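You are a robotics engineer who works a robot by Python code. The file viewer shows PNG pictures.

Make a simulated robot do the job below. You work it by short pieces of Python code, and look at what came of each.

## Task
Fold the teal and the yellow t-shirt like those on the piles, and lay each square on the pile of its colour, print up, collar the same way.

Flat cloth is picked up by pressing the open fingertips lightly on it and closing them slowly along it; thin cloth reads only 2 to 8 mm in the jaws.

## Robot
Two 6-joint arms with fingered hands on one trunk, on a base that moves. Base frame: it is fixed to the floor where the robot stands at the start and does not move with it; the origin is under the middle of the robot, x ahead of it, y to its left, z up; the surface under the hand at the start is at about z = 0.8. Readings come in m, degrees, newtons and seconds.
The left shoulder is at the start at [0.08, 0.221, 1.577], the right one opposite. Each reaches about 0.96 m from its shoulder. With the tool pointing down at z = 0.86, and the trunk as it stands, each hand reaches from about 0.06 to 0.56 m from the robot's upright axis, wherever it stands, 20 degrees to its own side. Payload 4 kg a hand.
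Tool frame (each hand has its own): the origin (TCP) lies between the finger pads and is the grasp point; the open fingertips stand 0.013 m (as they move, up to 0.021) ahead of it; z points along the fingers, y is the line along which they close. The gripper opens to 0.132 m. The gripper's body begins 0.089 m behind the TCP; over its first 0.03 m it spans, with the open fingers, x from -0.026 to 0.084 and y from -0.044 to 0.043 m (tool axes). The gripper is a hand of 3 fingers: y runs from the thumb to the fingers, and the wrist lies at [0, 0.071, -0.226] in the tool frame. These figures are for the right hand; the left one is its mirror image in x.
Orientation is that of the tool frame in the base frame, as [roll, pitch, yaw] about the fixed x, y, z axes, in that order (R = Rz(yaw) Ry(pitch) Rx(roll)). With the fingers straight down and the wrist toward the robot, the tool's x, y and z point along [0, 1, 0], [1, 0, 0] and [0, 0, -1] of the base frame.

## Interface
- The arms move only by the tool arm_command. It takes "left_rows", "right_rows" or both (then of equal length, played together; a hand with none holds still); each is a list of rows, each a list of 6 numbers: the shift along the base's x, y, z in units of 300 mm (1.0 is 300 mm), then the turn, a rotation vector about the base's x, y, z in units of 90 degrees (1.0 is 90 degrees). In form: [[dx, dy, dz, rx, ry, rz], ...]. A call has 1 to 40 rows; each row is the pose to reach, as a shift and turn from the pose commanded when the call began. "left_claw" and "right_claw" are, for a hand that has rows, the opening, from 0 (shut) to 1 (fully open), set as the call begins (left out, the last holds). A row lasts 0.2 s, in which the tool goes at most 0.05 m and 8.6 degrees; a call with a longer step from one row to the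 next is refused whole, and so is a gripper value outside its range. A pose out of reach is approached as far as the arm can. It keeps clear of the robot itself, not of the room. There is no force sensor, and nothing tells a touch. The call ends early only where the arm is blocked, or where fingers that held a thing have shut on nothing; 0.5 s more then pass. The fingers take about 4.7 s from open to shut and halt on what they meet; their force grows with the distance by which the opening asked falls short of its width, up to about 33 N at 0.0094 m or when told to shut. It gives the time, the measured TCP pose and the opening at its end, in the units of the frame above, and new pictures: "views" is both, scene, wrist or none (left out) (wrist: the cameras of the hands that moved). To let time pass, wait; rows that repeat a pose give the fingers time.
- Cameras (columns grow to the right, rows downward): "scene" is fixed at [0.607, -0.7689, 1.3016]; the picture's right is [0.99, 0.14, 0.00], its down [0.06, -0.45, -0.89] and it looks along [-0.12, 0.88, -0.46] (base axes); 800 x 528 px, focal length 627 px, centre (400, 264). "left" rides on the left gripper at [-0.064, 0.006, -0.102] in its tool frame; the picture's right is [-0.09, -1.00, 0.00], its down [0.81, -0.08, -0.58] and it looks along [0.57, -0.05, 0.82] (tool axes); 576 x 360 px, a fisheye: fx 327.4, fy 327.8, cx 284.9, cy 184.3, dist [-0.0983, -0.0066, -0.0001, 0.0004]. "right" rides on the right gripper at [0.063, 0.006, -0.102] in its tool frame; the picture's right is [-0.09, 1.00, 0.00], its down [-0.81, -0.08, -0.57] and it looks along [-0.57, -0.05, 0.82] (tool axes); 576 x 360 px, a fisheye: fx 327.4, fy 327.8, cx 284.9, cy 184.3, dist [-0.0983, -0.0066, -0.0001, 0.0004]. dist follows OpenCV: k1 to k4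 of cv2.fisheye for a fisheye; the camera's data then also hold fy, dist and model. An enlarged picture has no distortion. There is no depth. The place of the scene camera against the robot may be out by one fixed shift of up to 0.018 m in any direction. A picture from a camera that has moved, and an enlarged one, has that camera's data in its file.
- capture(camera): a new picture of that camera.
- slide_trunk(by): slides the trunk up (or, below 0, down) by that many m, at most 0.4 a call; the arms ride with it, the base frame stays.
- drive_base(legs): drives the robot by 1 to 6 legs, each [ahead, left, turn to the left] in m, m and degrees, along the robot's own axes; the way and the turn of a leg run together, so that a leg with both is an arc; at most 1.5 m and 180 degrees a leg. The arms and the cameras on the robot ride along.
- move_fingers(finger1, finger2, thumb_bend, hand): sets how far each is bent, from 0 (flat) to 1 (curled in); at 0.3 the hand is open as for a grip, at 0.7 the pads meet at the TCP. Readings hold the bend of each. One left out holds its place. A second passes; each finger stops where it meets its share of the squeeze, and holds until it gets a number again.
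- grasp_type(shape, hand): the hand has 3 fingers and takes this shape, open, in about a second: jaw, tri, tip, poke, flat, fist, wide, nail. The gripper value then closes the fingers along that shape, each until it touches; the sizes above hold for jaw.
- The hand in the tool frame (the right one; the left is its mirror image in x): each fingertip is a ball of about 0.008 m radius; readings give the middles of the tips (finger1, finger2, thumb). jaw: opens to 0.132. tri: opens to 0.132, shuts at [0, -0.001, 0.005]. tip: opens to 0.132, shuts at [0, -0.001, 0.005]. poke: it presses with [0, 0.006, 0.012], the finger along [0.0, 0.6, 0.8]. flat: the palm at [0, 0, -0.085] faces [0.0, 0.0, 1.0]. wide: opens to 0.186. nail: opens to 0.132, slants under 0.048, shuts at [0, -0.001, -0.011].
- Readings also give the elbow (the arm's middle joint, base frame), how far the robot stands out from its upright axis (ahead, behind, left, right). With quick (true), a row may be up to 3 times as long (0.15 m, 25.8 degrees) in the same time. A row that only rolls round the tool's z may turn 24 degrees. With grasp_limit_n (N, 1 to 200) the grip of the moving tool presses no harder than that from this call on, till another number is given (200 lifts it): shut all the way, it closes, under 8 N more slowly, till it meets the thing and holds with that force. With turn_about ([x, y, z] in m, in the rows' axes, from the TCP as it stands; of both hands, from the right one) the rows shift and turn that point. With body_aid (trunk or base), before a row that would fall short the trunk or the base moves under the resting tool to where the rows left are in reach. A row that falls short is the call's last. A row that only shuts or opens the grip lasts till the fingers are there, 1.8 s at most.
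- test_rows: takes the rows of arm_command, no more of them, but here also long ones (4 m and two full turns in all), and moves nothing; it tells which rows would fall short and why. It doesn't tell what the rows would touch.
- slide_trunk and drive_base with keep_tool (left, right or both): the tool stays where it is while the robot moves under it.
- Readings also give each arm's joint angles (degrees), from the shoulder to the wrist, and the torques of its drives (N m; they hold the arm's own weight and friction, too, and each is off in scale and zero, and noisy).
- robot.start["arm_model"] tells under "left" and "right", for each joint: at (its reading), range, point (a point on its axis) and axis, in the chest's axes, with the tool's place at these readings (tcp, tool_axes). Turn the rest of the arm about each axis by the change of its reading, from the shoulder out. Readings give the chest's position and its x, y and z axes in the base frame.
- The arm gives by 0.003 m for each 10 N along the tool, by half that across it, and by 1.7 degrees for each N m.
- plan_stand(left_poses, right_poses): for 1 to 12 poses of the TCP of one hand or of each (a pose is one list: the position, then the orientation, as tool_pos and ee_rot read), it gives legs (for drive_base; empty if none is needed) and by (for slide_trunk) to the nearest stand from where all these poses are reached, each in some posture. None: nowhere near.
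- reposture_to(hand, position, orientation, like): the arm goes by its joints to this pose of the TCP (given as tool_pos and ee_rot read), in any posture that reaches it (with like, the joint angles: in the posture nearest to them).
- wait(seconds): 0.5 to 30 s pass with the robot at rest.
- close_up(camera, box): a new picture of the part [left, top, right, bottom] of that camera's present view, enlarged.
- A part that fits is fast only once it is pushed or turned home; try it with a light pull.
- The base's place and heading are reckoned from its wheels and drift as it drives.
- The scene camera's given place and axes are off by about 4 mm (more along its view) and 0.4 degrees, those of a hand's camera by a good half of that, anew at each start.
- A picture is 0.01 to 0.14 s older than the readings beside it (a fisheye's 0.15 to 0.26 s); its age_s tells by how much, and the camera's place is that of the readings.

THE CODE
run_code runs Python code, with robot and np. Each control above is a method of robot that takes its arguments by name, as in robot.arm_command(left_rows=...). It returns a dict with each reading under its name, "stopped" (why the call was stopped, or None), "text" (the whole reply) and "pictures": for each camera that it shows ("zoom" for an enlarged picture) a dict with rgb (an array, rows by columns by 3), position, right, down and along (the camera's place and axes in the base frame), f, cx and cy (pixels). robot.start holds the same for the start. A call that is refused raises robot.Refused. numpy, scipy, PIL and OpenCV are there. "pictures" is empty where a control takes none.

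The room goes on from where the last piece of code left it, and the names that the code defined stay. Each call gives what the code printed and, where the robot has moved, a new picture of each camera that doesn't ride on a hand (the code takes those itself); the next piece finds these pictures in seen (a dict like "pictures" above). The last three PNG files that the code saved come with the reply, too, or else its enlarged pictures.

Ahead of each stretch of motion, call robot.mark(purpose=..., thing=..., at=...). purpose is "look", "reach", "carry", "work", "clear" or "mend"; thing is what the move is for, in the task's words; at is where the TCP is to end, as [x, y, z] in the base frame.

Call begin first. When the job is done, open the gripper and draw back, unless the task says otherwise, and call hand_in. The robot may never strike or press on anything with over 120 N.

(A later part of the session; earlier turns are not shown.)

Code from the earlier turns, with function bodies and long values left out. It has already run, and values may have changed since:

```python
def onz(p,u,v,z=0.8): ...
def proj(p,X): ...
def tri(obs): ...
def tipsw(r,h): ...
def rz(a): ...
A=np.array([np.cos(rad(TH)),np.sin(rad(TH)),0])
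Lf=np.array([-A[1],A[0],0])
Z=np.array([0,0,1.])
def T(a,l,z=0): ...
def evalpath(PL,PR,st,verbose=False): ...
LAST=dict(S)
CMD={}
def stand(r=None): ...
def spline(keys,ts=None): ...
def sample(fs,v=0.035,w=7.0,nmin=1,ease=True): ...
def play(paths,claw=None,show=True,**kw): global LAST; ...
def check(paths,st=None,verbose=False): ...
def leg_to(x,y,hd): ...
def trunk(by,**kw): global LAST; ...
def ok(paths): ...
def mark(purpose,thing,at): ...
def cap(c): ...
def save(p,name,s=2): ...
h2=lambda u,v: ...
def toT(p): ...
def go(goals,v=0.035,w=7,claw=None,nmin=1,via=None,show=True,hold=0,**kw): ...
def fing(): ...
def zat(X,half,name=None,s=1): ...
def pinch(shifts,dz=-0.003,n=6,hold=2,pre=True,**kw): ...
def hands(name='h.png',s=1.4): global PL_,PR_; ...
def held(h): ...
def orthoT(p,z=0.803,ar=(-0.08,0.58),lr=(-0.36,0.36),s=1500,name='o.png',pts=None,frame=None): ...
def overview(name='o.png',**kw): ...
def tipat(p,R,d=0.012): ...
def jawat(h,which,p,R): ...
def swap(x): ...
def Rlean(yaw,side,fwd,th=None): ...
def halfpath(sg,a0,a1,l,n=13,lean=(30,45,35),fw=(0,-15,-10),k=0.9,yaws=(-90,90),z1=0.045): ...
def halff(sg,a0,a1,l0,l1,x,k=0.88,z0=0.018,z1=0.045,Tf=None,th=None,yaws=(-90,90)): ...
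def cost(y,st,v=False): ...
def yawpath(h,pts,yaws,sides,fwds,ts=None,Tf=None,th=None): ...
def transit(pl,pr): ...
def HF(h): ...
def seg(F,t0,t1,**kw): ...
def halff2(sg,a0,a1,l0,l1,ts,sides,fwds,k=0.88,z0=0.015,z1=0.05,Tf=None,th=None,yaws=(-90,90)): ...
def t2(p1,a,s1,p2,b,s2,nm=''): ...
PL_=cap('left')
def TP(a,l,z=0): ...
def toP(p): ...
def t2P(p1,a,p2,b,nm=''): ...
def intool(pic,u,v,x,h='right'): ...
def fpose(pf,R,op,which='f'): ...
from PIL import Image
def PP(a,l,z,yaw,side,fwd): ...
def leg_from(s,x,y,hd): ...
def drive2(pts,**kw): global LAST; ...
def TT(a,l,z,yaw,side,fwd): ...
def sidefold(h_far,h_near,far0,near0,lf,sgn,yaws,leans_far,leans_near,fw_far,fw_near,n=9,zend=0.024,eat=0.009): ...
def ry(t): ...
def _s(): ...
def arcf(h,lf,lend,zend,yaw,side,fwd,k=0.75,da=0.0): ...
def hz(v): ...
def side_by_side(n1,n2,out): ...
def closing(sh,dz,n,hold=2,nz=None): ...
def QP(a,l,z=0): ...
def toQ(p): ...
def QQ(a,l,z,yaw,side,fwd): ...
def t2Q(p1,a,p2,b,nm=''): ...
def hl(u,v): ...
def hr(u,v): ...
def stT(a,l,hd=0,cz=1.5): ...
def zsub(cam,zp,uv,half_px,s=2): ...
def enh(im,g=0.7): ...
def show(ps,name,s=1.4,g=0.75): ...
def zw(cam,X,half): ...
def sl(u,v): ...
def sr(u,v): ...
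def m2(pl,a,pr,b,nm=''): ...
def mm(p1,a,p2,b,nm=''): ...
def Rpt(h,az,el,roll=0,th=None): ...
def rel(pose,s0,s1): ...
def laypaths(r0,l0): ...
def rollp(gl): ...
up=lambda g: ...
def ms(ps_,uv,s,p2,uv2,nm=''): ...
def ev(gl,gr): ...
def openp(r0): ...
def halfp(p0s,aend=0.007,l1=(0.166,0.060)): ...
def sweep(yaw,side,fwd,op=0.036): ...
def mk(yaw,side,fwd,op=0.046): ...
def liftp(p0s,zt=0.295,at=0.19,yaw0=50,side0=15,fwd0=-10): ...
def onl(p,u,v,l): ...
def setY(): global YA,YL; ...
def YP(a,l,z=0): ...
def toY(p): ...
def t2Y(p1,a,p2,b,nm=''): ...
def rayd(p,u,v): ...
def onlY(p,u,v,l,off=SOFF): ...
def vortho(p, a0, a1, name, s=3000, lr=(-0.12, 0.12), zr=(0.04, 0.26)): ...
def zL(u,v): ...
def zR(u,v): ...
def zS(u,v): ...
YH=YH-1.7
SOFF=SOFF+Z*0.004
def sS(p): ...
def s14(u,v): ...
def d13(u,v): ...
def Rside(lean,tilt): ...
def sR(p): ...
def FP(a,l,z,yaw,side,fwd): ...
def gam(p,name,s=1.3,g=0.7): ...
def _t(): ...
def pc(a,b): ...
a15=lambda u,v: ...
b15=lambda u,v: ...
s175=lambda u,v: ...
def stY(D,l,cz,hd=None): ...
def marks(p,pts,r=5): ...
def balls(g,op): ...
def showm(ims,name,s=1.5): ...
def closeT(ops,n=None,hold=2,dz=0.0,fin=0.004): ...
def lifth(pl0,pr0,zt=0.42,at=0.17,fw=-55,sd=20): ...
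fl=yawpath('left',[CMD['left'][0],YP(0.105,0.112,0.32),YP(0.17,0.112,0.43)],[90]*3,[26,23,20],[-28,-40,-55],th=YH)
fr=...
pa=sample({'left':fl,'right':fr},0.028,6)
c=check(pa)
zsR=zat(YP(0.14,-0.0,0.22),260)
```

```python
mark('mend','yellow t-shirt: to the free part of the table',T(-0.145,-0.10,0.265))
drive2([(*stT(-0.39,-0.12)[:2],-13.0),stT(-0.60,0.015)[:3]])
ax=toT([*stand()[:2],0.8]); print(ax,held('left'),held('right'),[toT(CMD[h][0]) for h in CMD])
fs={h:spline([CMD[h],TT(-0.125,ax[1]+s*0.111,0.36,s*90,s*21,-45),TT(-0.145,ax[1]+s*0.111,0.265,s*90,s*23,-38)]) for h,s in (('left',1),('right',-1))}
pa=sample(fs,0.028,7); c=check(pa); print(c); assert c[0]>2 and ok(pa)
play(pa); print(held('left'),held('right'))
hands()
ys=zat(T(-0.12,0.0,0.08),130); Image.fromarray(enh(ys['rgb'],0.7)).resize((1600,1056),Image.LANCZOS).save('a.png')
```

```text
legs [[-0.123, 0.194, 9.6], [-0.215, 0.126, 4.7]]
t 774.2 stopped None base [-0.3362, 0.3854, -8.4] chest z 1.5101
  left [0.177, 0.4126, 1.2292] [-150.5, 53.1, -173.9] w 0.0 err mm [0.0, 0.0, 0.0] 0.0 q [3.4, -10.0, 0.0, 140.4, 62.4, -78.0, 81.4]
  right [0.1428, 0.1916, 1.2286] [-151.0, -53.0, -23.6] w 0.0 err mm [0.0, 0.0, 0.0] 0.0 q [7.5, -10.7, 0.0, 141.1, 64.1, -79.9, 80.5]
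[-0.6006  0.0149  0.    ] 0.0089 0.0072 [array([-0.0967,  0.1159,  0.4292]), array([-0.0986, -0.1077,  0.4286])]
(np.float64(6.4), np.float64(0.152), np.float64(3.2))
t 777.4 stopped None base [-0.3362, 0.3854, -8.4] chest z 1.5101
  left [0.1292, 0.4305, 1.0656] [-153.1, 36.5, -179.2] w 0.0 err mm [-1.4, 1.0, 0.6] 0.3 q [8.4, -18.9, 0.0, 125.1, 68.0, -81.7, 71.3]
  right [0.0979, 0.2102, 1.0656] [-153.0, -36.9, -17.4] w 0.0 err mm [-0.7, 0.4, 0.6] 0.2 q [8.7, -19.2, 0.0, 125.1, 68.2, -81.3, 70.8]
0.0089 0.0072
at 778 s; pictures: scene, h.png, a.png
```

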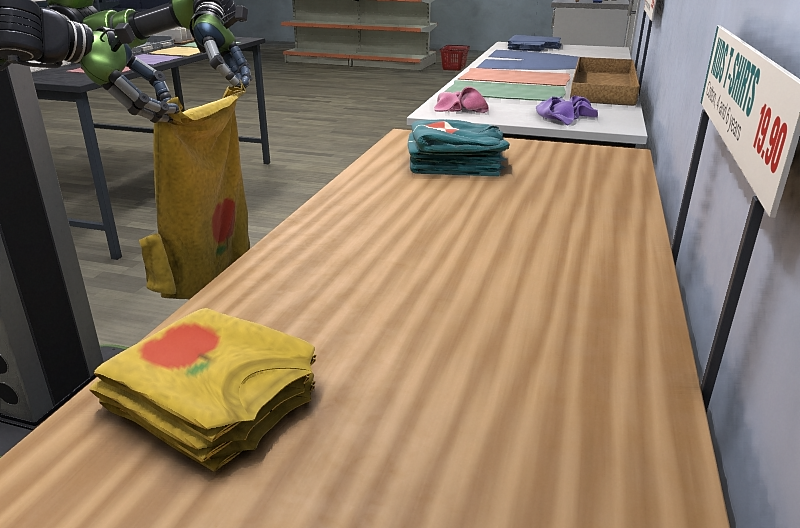

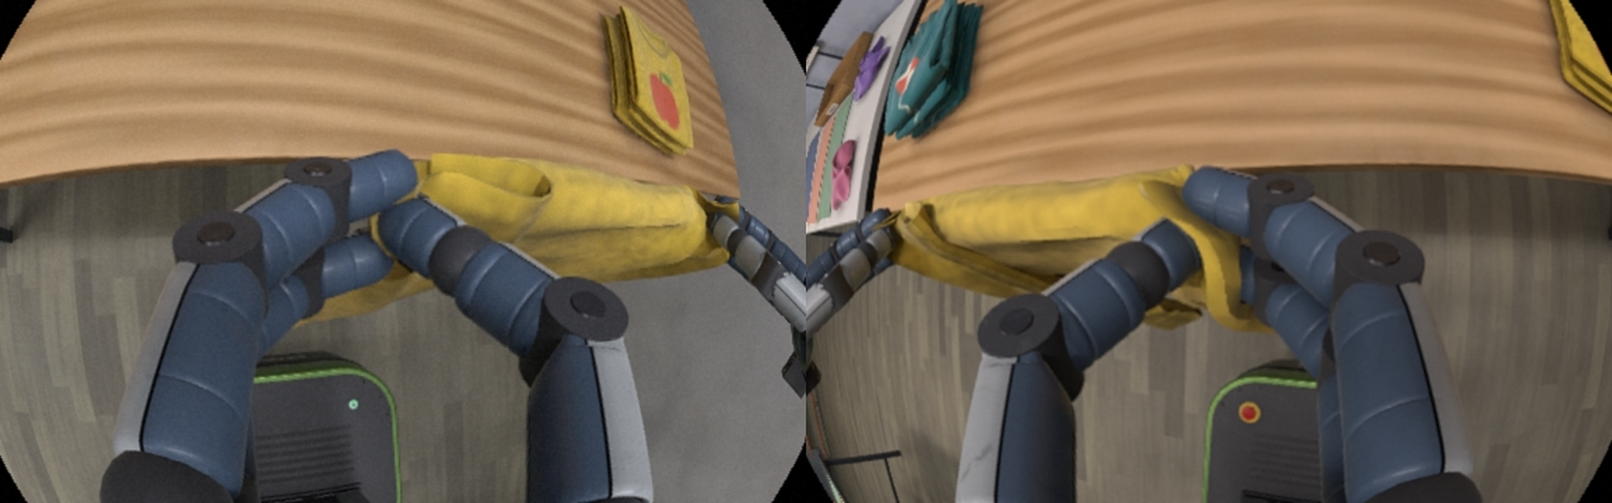

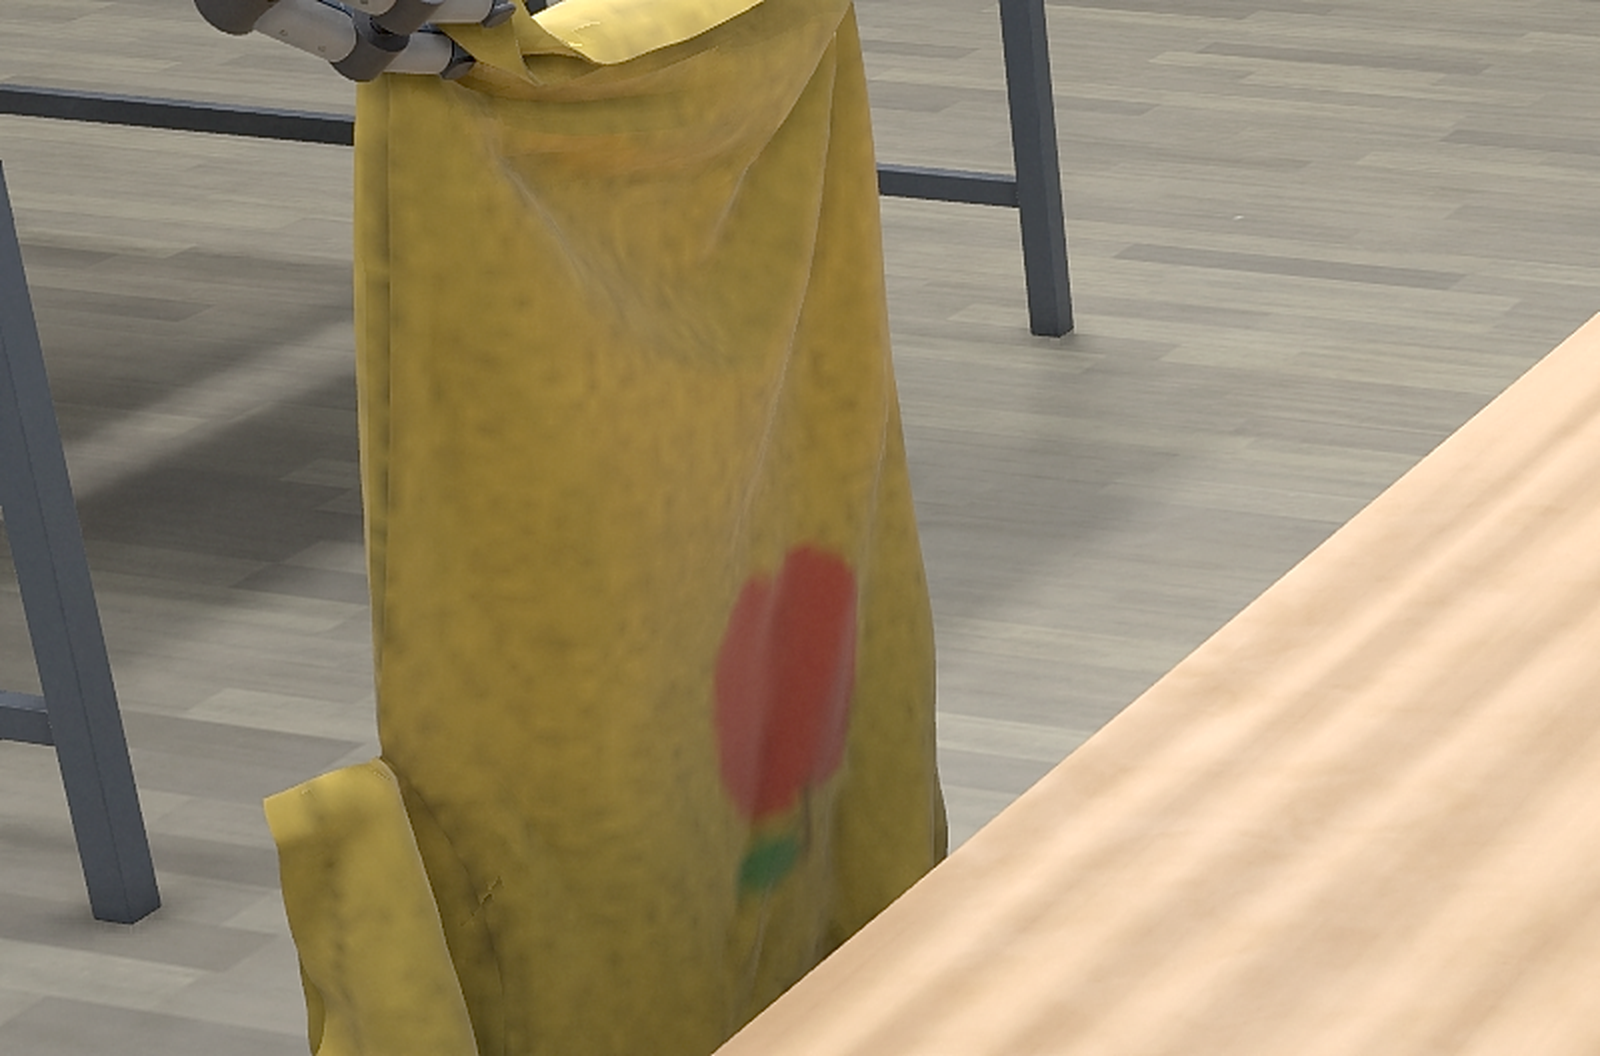

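```python
mark('mend','yellow t-shirt: lay it out flat',T(0.225,0.01,0.10))
gs={h:TT(ax[0]+0.435,ax[1]+s*0.110,0.10,s*90,s*25,-34) for h,s in (('left',1),('right',-1))}
pa=sample({h:spline([CMD[h],gs[h]]) for h in gs},0.03,7); c=check(pa); print(c); assert c[0]>2 and ok(pa)
play(pa,show=False)
drive2([stT(-0.51,0.12)[:3],stT(-0.21,0.12)[:3]])
print(toT(CMD['left'][0]),toT(CMD['right'][0]),held('left'),held('right'))
hands()
ys=zat(T(0.08,0.1,0.03),130); Image.fromarray(enh(ys['rgb'],0.7)).resize((1600,1056),Image.LANCZOS).save('a.png')
```

```text
(np.float64(23.7), np.float64(0.15), np.float64(5.2))
legs [[0.09, 0.105, 0.1], [0.3, 0.0, 0.0]]
t 784.2 stopped None base [0.0696, 0.4346, -8.1] chest z 1.5101
  left [0.5147, 0.4818, 0.8998] [-151.7, 32.7, -179.9] w 0.0 err mm [0.0, 0.0, 0.0] 0.0 q [10.1, -18.2, 0.0, 97.2, 73.7, -77.1, 47.7]
  right [0.484, 0.263, 0.9001] [-151.5, -32.9, -17.0] w 0.0 err mm [0.0, 0.0, 0.0] 0.0 q [10.4, -18.5, 0.0, 97.4, 74.0, -76.6, 47.5]
[0.2275 0.2331 0.0998] [0.2287 0.0122 0.1001] 0.0089 0.0072
at 785 s; pictures: scene, h.png, a.png
```

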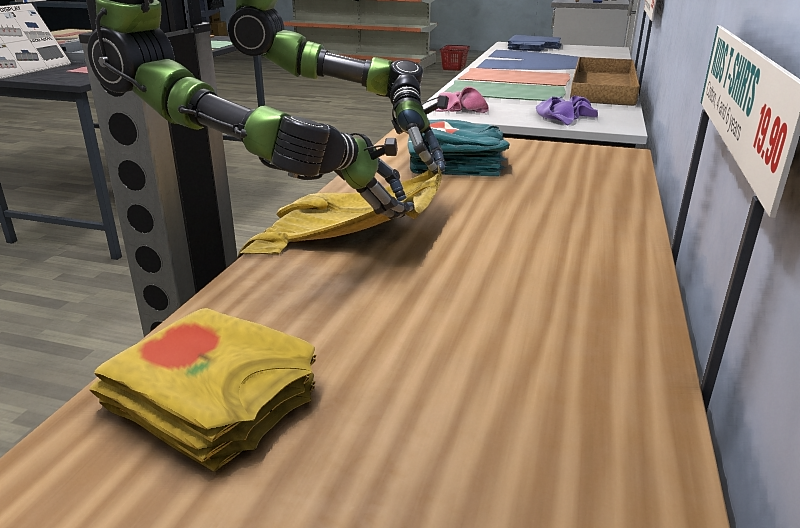

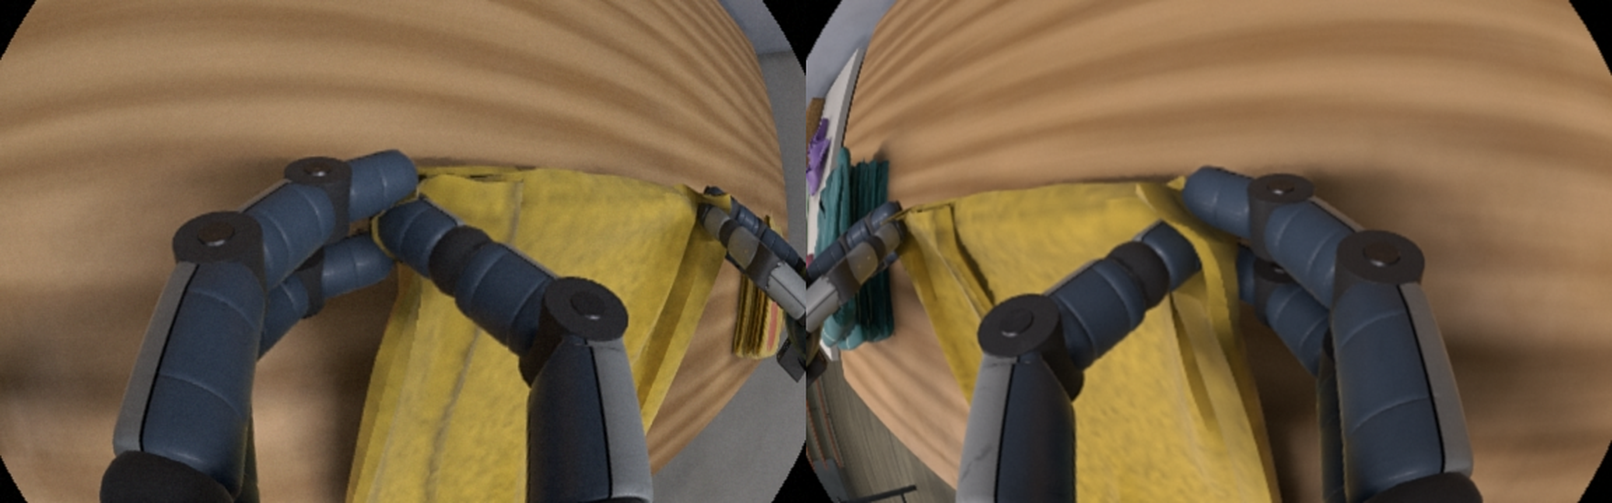

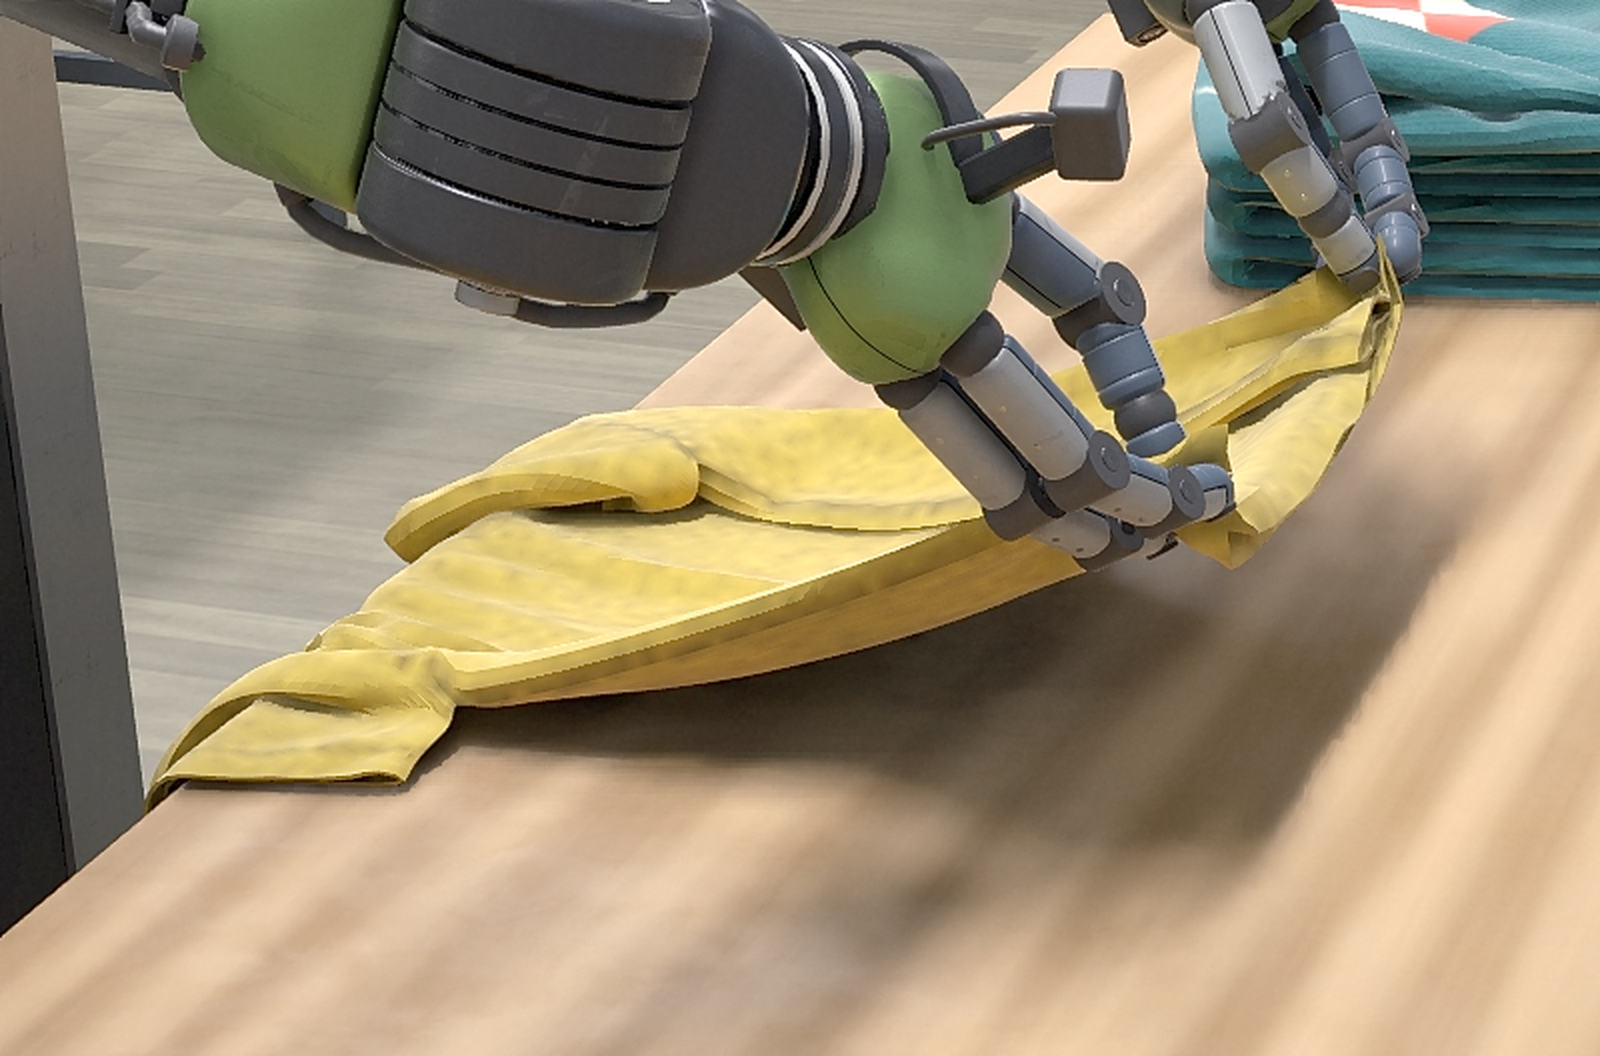

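```python
lc=0.12
fs={h:spline([CMD[h],TT(0.305,lc+s*0.111,0.068,s*90,s*25,-26),TT(0.365,lc+s*0.112,0.026,s*90,s*26,-12)]) for h,s in (('left',1),('right',-1))}
pa=sample(fs,0.02,7); c=check(pa); print(c); assert c[0]>2 and ok(pa)
play(pa); print(held('left'),held('right'))
hands()
ys=zat(T(0.17,0.1,0.02),140); Image.fromarray(enh(ys['rgb'],0.7)).resize((1600,1056),Image.LANCZOS).save('a.png')
I3=orthoT(ys,0.806,(-0.08,0.44),(-0.12,0.32),1700,'b.png')
```

```text
(np.float64(35.9), np.float64(0.151), np.float64(10.2))
t 788.2 stopped None base [0.0695, 0.4347, -8.1] chest z 1.5101
  left [0.6499, 0.4602, 0.8259] [-153.6, 11.8, 174.4] w 0.0 err mm [-0.7, -0.6, -0.1] 0.2 q [6.1, 18.6, 0.0, 47.7, 69.2, -79.8, 55.5]
  right [0.6176, 0.2389, 0.826] [-153.9, -11.4, -11.0] w 0.0 err mm [-0.7, -0.3, 0.0] 0.3 q [7.2, 18.1, 0.0, 48.7, 68.6, -80.2, 56.1]
0.0093 0.0072
at 788 s; pictures: scene, h.png, a.png, b.png
```

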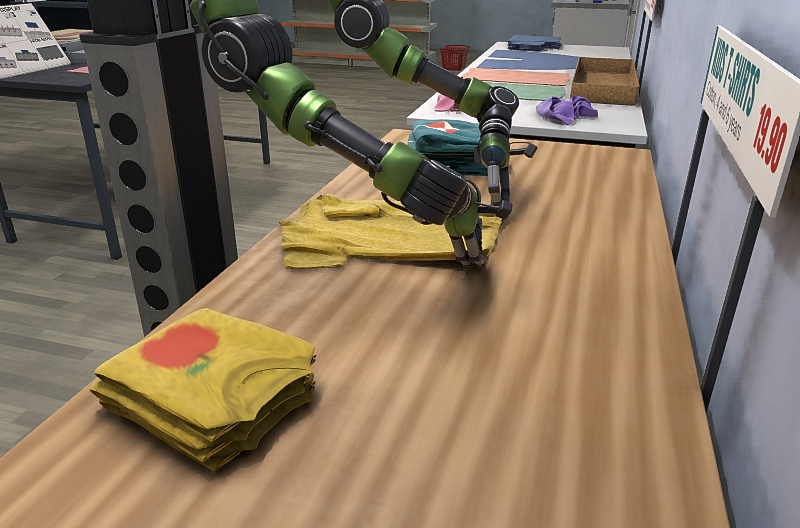

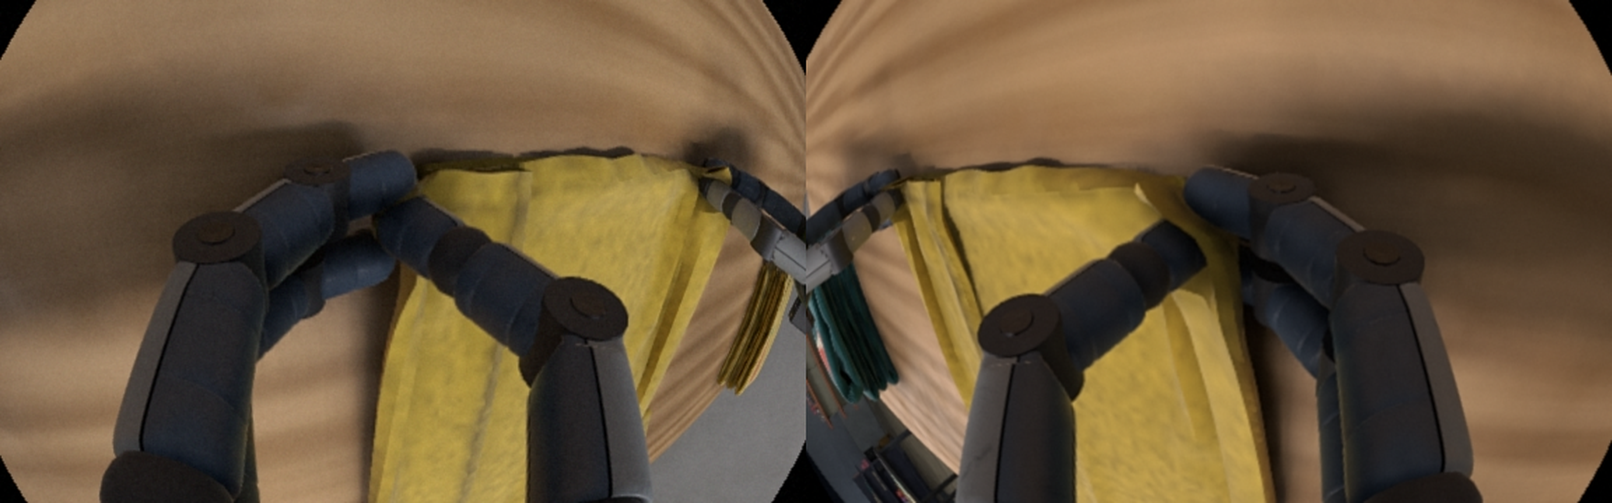

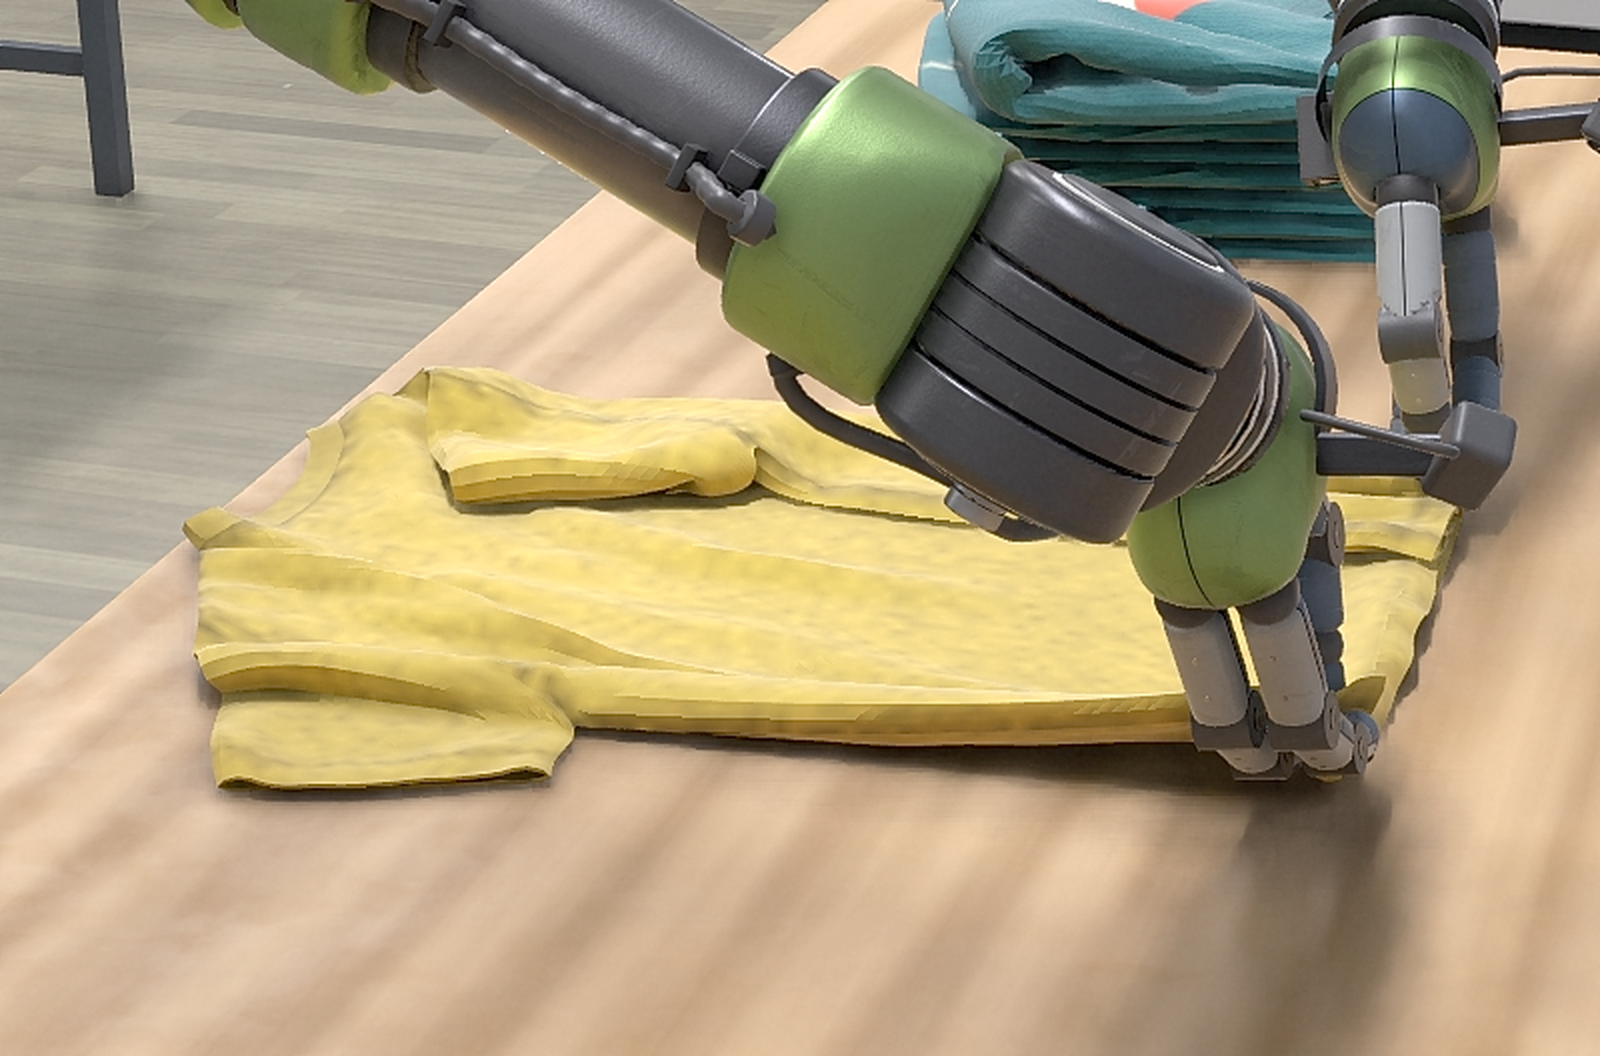

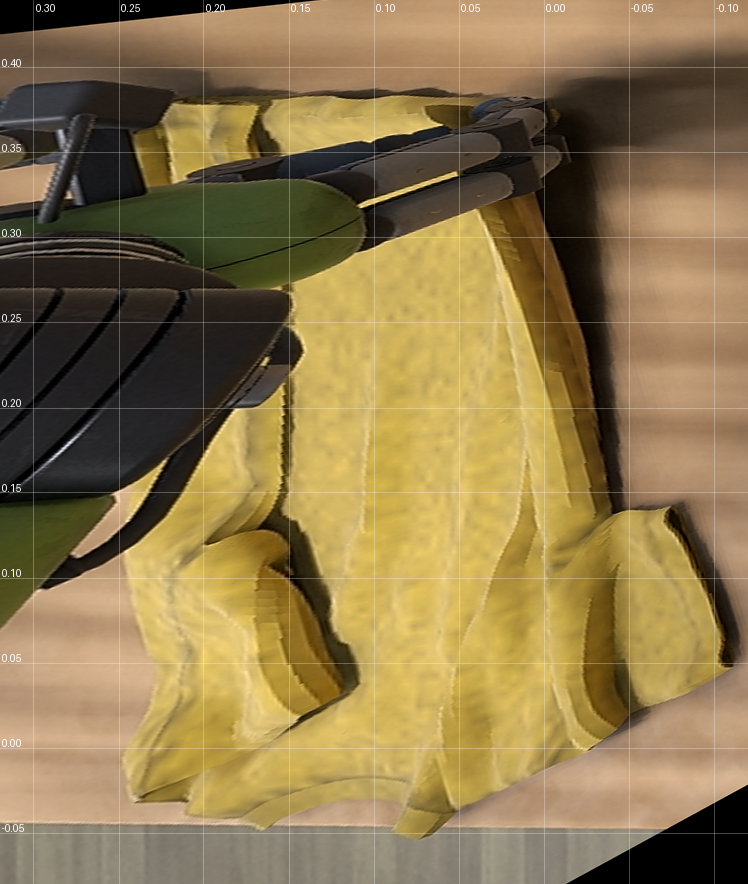

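```python
go({'left':TT(0.374,0.232,0.018,90,22,-11),'right':TT(0.372,0.007,0.024,-90,-26,-10)},v=0.006,nmin=2,show=False)
pl,Rl=CMD['left']
rows=[(pl+Lf*0.0025*i+A*0.001*i+Z*0.0002*i*i,Rl) for i in (1,2,3,4,5)]
f=spline([rows[-1],TT(0.378,0.243,0.048,90,17,-10),TT(0.366,0.195,0.062,90,2,-9)])
pa={'left':rows+sample({'left':f},0.018,6)['left']}
c=check({'right':[CMD['right']]*len(pa['left']),'left':pa['left']}); print(c); assert c[0]>2 and c[1]>0.03 and ok(pa)
mark('reach','yellow t-shirt: left hem flap',T(0.368,0.18,0.02))
play(pa,claw={'left':0.03}); print(held('right'))
hands()
zlA=zw('left',T(0.36,0.19,0.01),130); show([zlA],'a.png',1.8)
ys=zat(T(0.36,0.18,0.015),45); Image.fromarray(enh(ys['rgb'],0.8)).resize((1400,924),Image.LANCZOS).save('b.png')
```

```text
(np.float64(30.7), np.float64(0.122), np.float64(7.5))
t 792.2 stopped None base [0.0695, 0.4347, -8.1] chest z 1.5101
  left [0.6458, 0.4236, 0.8627] [-177.9, 9.2, 172.0] w 0.0312 err mm [-0.4, -0.5, 0.7] 0.3 q [-8.9, 13.7, 0.0, 70.7, 42.3, -73.0, 86.6]
  right [0.6244, 0.2368, 0.8237] [-153.9, -9.8, -10.5] w 0.0 err mm [-0.6, -0.4, -0.3] 0.2 q [7.2, 21.4, 0.0, 43.2, 68.4, -80.4, 55.5]
0.0072
at 792 s; pictures: scene, h.png, a.png, b.png
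```

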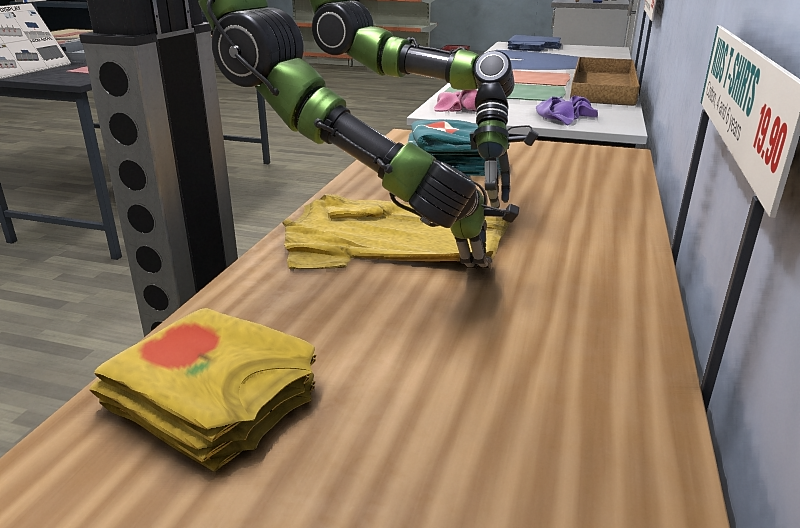

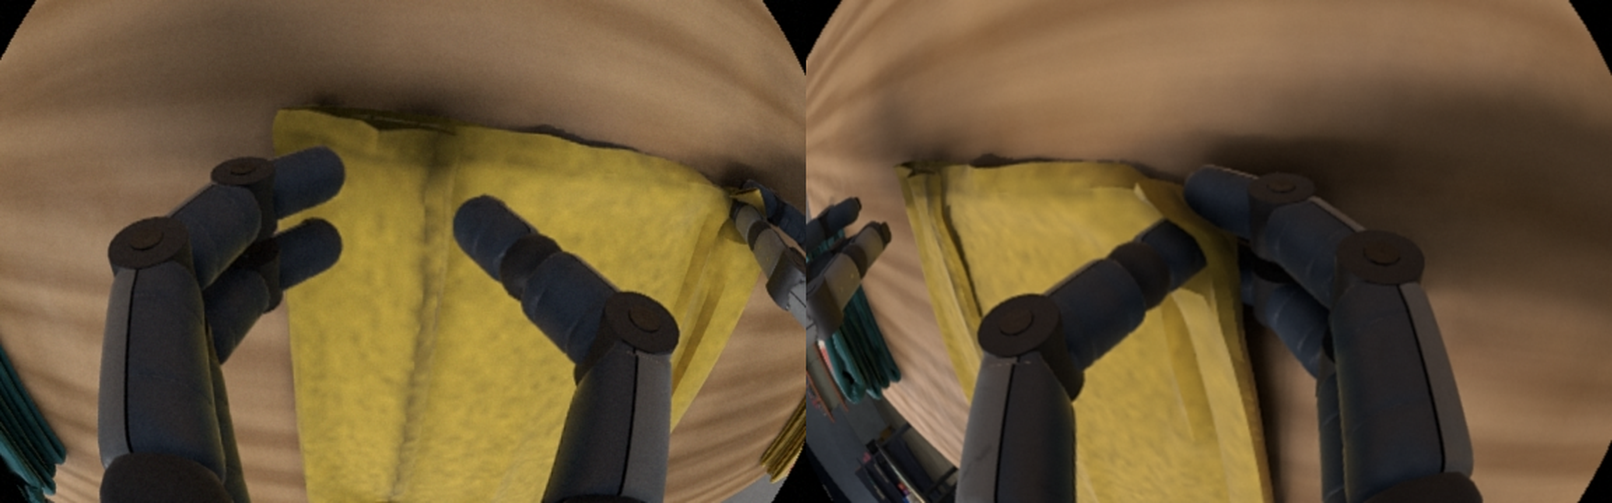

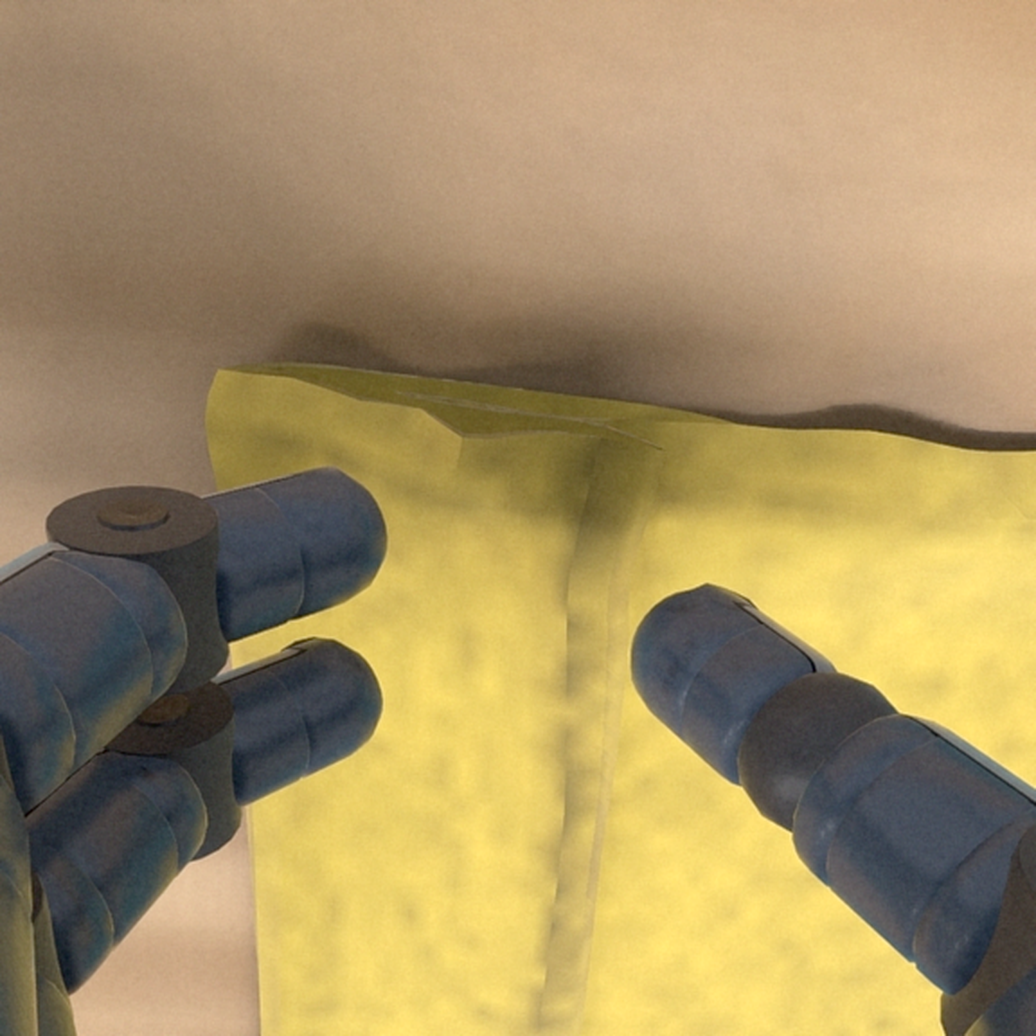

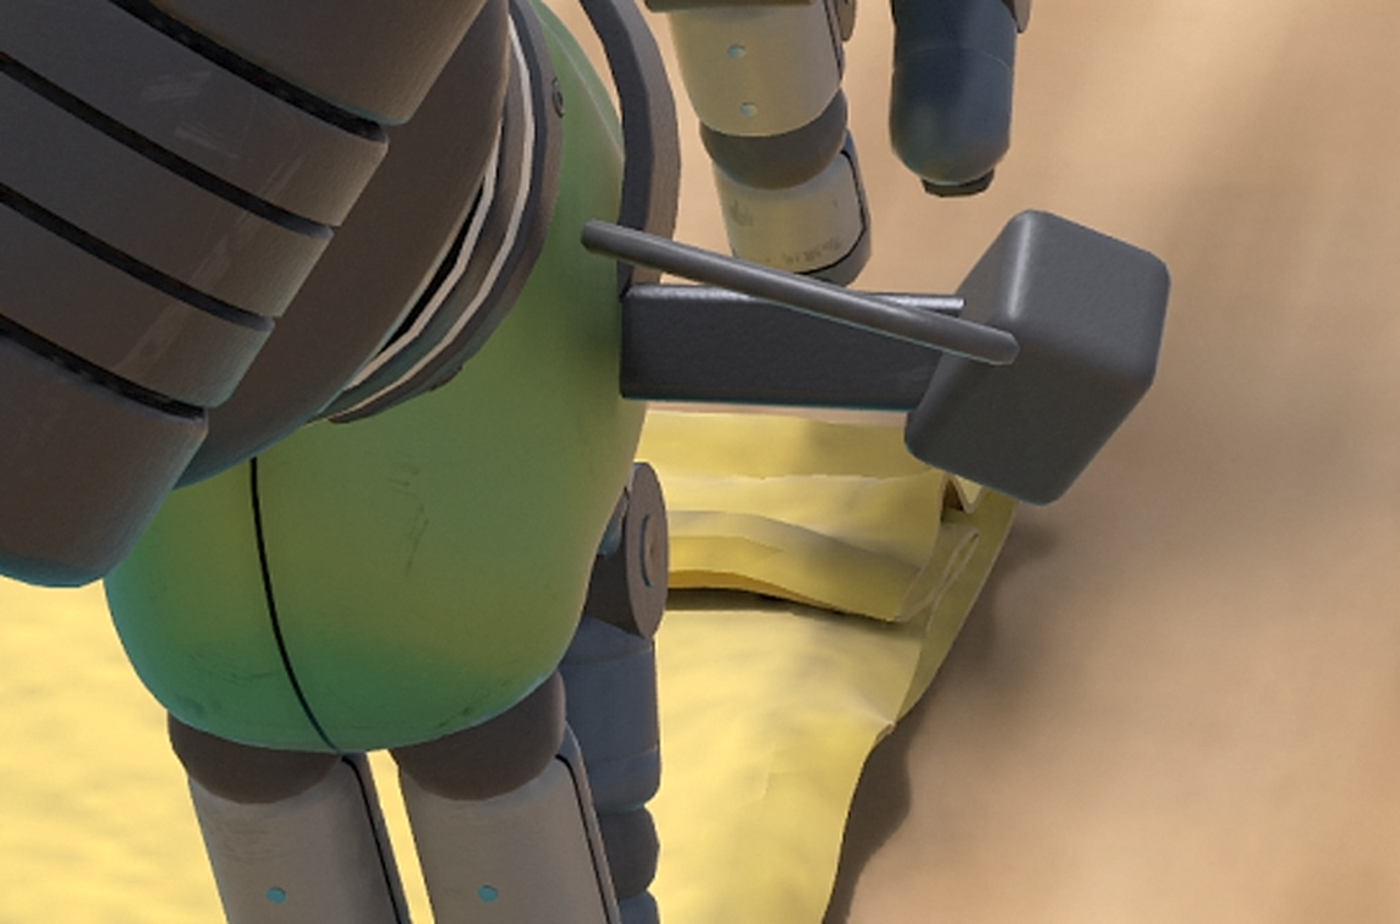

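```python
zrA=zw('right',T(0.37,0.19,0.012),45); 
z18=lambda u,v:(u/1.8,v/1.8)
ms(sS(ys),(897,620),1.75,zlA,z18(661,449),'flap edge at hem')
ms(sS(ys),(943,515),1.75,zlA,z18(463,437),'seam kink')
ms(sS(ys),(978,527),1.75,zlA,z18(392,393),'inner fold')
for uv,z in (((661,449),0.008),((630,600),0.014),((612,800),0.014),((585,1030),0.014),((568,600),0.02),((219,370),0.006),((208,420),0.006),((252,830),0.005),((258,1030),0.005),((463,437),0.016),((900,435),0.006)):
    print(uv,toT(onz(zlA,*z18(*uv),0.8+z)))
show([zrA],'a.png',1.8)
orthoT(PL_,0.808,(0.1,0.42),(-0.02,0.28),2600,'b.png')
```

```text
flap edge at hem [0.3898 0.1689 0.007 ] [0.007 0.007]
seam kink [0.3903 0.2007 0.009 ] [0.0079 0.0079]
inner fold [0.3944 0.2123 0.0025] [0.0073 0.0073]
(661, 449) [0.3829 0.1687 0.008 ]
(630, 600) [0.3593 0.1712 0.014 ]
(612, 800) [0.3214 0.169  0.014 ]
(585, 1030) [0.2672 0.1672 0.014 ]
(568, 600) [0.3606 0.1823 0.02  ]
(219, 370) [0.3887 0.2384 0.006 ]
(208, 420) [0.3811 0.2404 0.006 ]
(252, 830) [0.3054 0.235  0.005 ]
(258, 1030) [0.2559 0.2346 0.005 ]
(463, 437) [0.3836 0.2006 0.016 ]
(900, 435) [0.388  0.1294 0.006 ]
at 792 s; pictures: a.png, b.png
```

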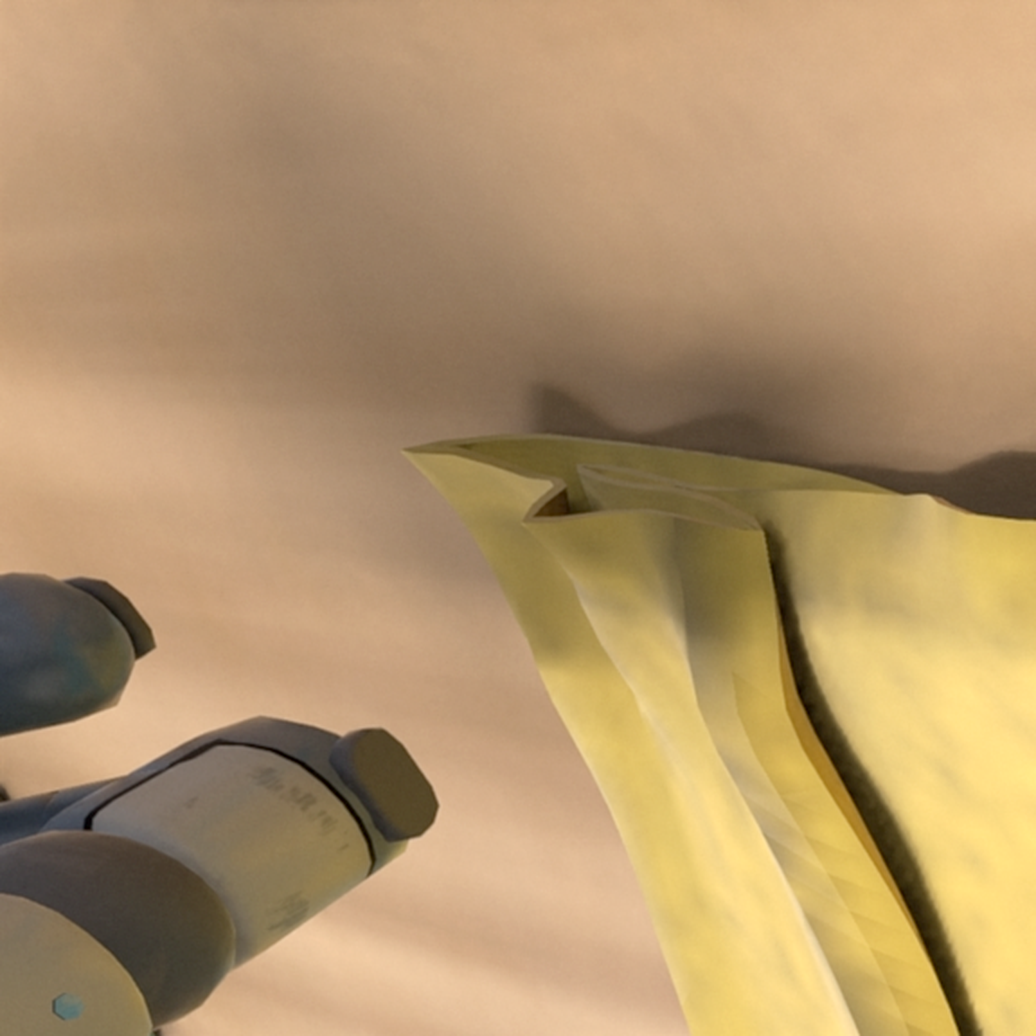

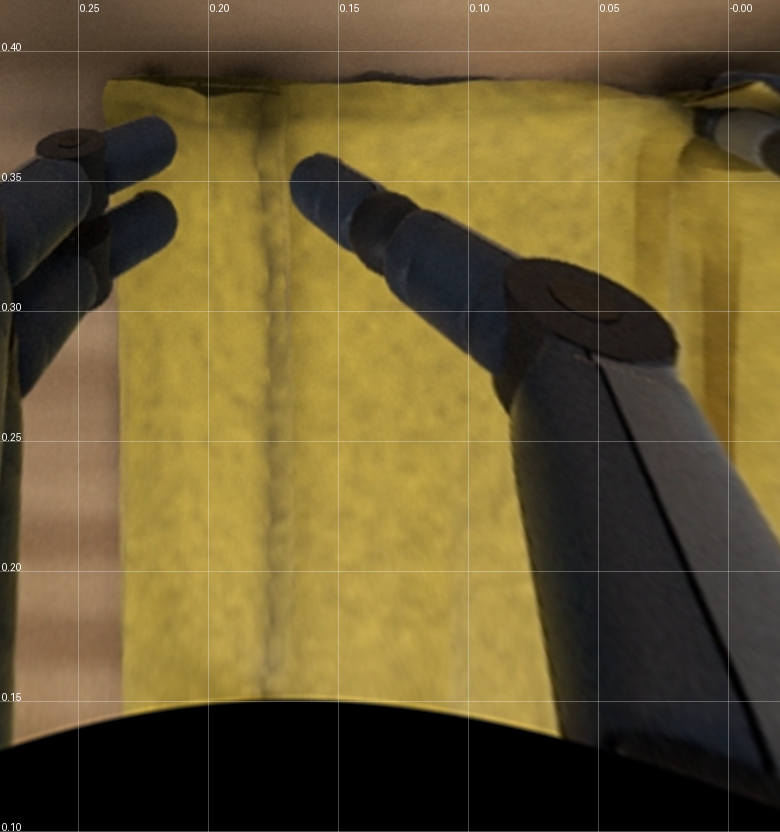

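```python
F={}
for nm,a,b in (('edge',(661,449),(762,528)),('kink',(463,437),(527,521)),('corner',(219,370),(403,451)),('inner',(392,393),(579,467))):
    X,e=tri([(zlA,*z18(*a)),(zrA,*z18(*b))]); F[nm]=X; print(nm,toT(X),e)
for nm,uv in (('edge',(897,620)),('kink',(943,515)),('inner',(978,527))):
    print(nm,'scene sees',uv,'raw proj',np.round(proj(ys,F[nm])*1.75),'with SOFF',np.round(proj(sS(ys),F[nm])*1.75))
tl=tipsw(LAST,'left'); print([np.round(proj(ys,x)*1.75).tolist() for x in tl])
print(ys['f'],np.linalg.norm(np.array(ys['position'])-F['edge']))
```

```text
edge [0.3802 0.1683 0.0079] [0.0027 0.0027]
kink [0.3809 0.2004 0.016 ] [0.0027 0.0027]
corner [0.3865 0.2375 0.0103] [0.0028 0.0028]
inner [0.3843 0.2118 0.0035] [0.0029 0.0029]
edge scene sees (897, 620) raw proj [847. 574.] with SOFF [771. 593.]
kink scene sees (943, 515) raw proj [893. 425.] with SOFF [818. 444.]
inner scene sees (978, 527) raw proj [924. 483.] with SOFF [850. 501.]
[[915.0, 76.0], [737.0, 81.0], [770.0, 187.0]]
5519.4 1.2669824757426835
at 792 s; pictures: none, as the robot has not moved
```

```python
from scipy.optimize import least_squares
obs=[(F['edge'],(897,620)),(F['kink'],(943,515)),(F['inner'],(978,527)),(tl[2],(795,235)),(tl[0],(950,125))]
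def res(x):
    q=dict(ys); q['position']=np.array(ys['position'])+A*x[0]+Lf*x[1]
    return np.concatenate([proj(q,X)*1.75-np.array(uv) for X,uv in obs])
r=least_squares(res,[0,0],x_scale=0.01); print(r.x,r.fun.round())
SOFF_Y=SOFF.copy(); SOFF=A*r.x[0]+Lf*r.x[1]
RL=Rlean(90,-5,-6); gl=fpose(T(0.365,0.1575,0.0137),RL,0.026,'t')
pa=sample({'left':spline([CMD['left'],(gl[0]+0.02*Z,RL),gl],[0,0.55,1])},0.016,6)
c=check({'right':[CMD['right']]*len(pa['left']),'left':pa['left']}); print(c); assert c[0]>2 and c[1]>0.025 and ok(pa)
for sd in (-5,-15,-25): print(sd,evalpath([TT(0.366,0.115,0.024,90,sd,-12)],[CMD['right']],stand()),evalpath([TT(0.366,0.115,0.024,90,sd,-12)],[(CMD['right'][0],Rlean(-90,-36,-8))],stand()))
play(pa,claw={'left':0.026},show=False); print([toT(x) for x in tipsw(LAST,'left')])
closing({'left':-0.005*Lf},-0.001,6,hold=1,nz=2)
print(held('left'),held('right'))
zlA=zw('left',CMD['left'][0],110); zrA=zw('right',T(0.365,0.175,0.015),55); show([zlA,zrA],'a.png',1.5)
```

```text
[-0.00796164  0.01712363] [ -7.  13.  -7. -34. -12.  12.  17.   7.   8.   3.]
(np.float64(30.7), np.float64(0.101), np.float64(4.7))
-5 (np.float64(30.7), np.float64(0.038), 0) (-99, -1, 999)
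-15 (np.float64(30.7), np.float64(0.021), 0) (-99, -1, 999)
-25 (np.float64(30.7), np.float64(0.001), 0) (-99, -1, 999)
[array([0.3763, 0.1999, 0.0186]), array([0.352 , 0.1991, 0.0152]), array([0.3647, 0.1574, 0.0134])]
t 796.6 stopped None base [0.0695, 0.4347, -8.1] chest z 1.5101
  left [0.642, 0.4028, 0.8191] [174.9, 6.1, 171.5] w 0.0 err mm [0.3, -0.8, 0.5] 0.2 q [-14.5, 19.5, 0.0, 56.6, 35.9, -65.6, 89.8]
  right [0.6244, 0.2366, 0.8237] [-153.9, -9.8, -10.5] w 0.0 err mm [-0.6, -0.6, -0.3] 0.2 q [7.2, 21.4, 0.0, 43.2, 68.4, -80.4, 55.5]
0.0099 0.0072
at 797 s; pictures: scene, a.png
```

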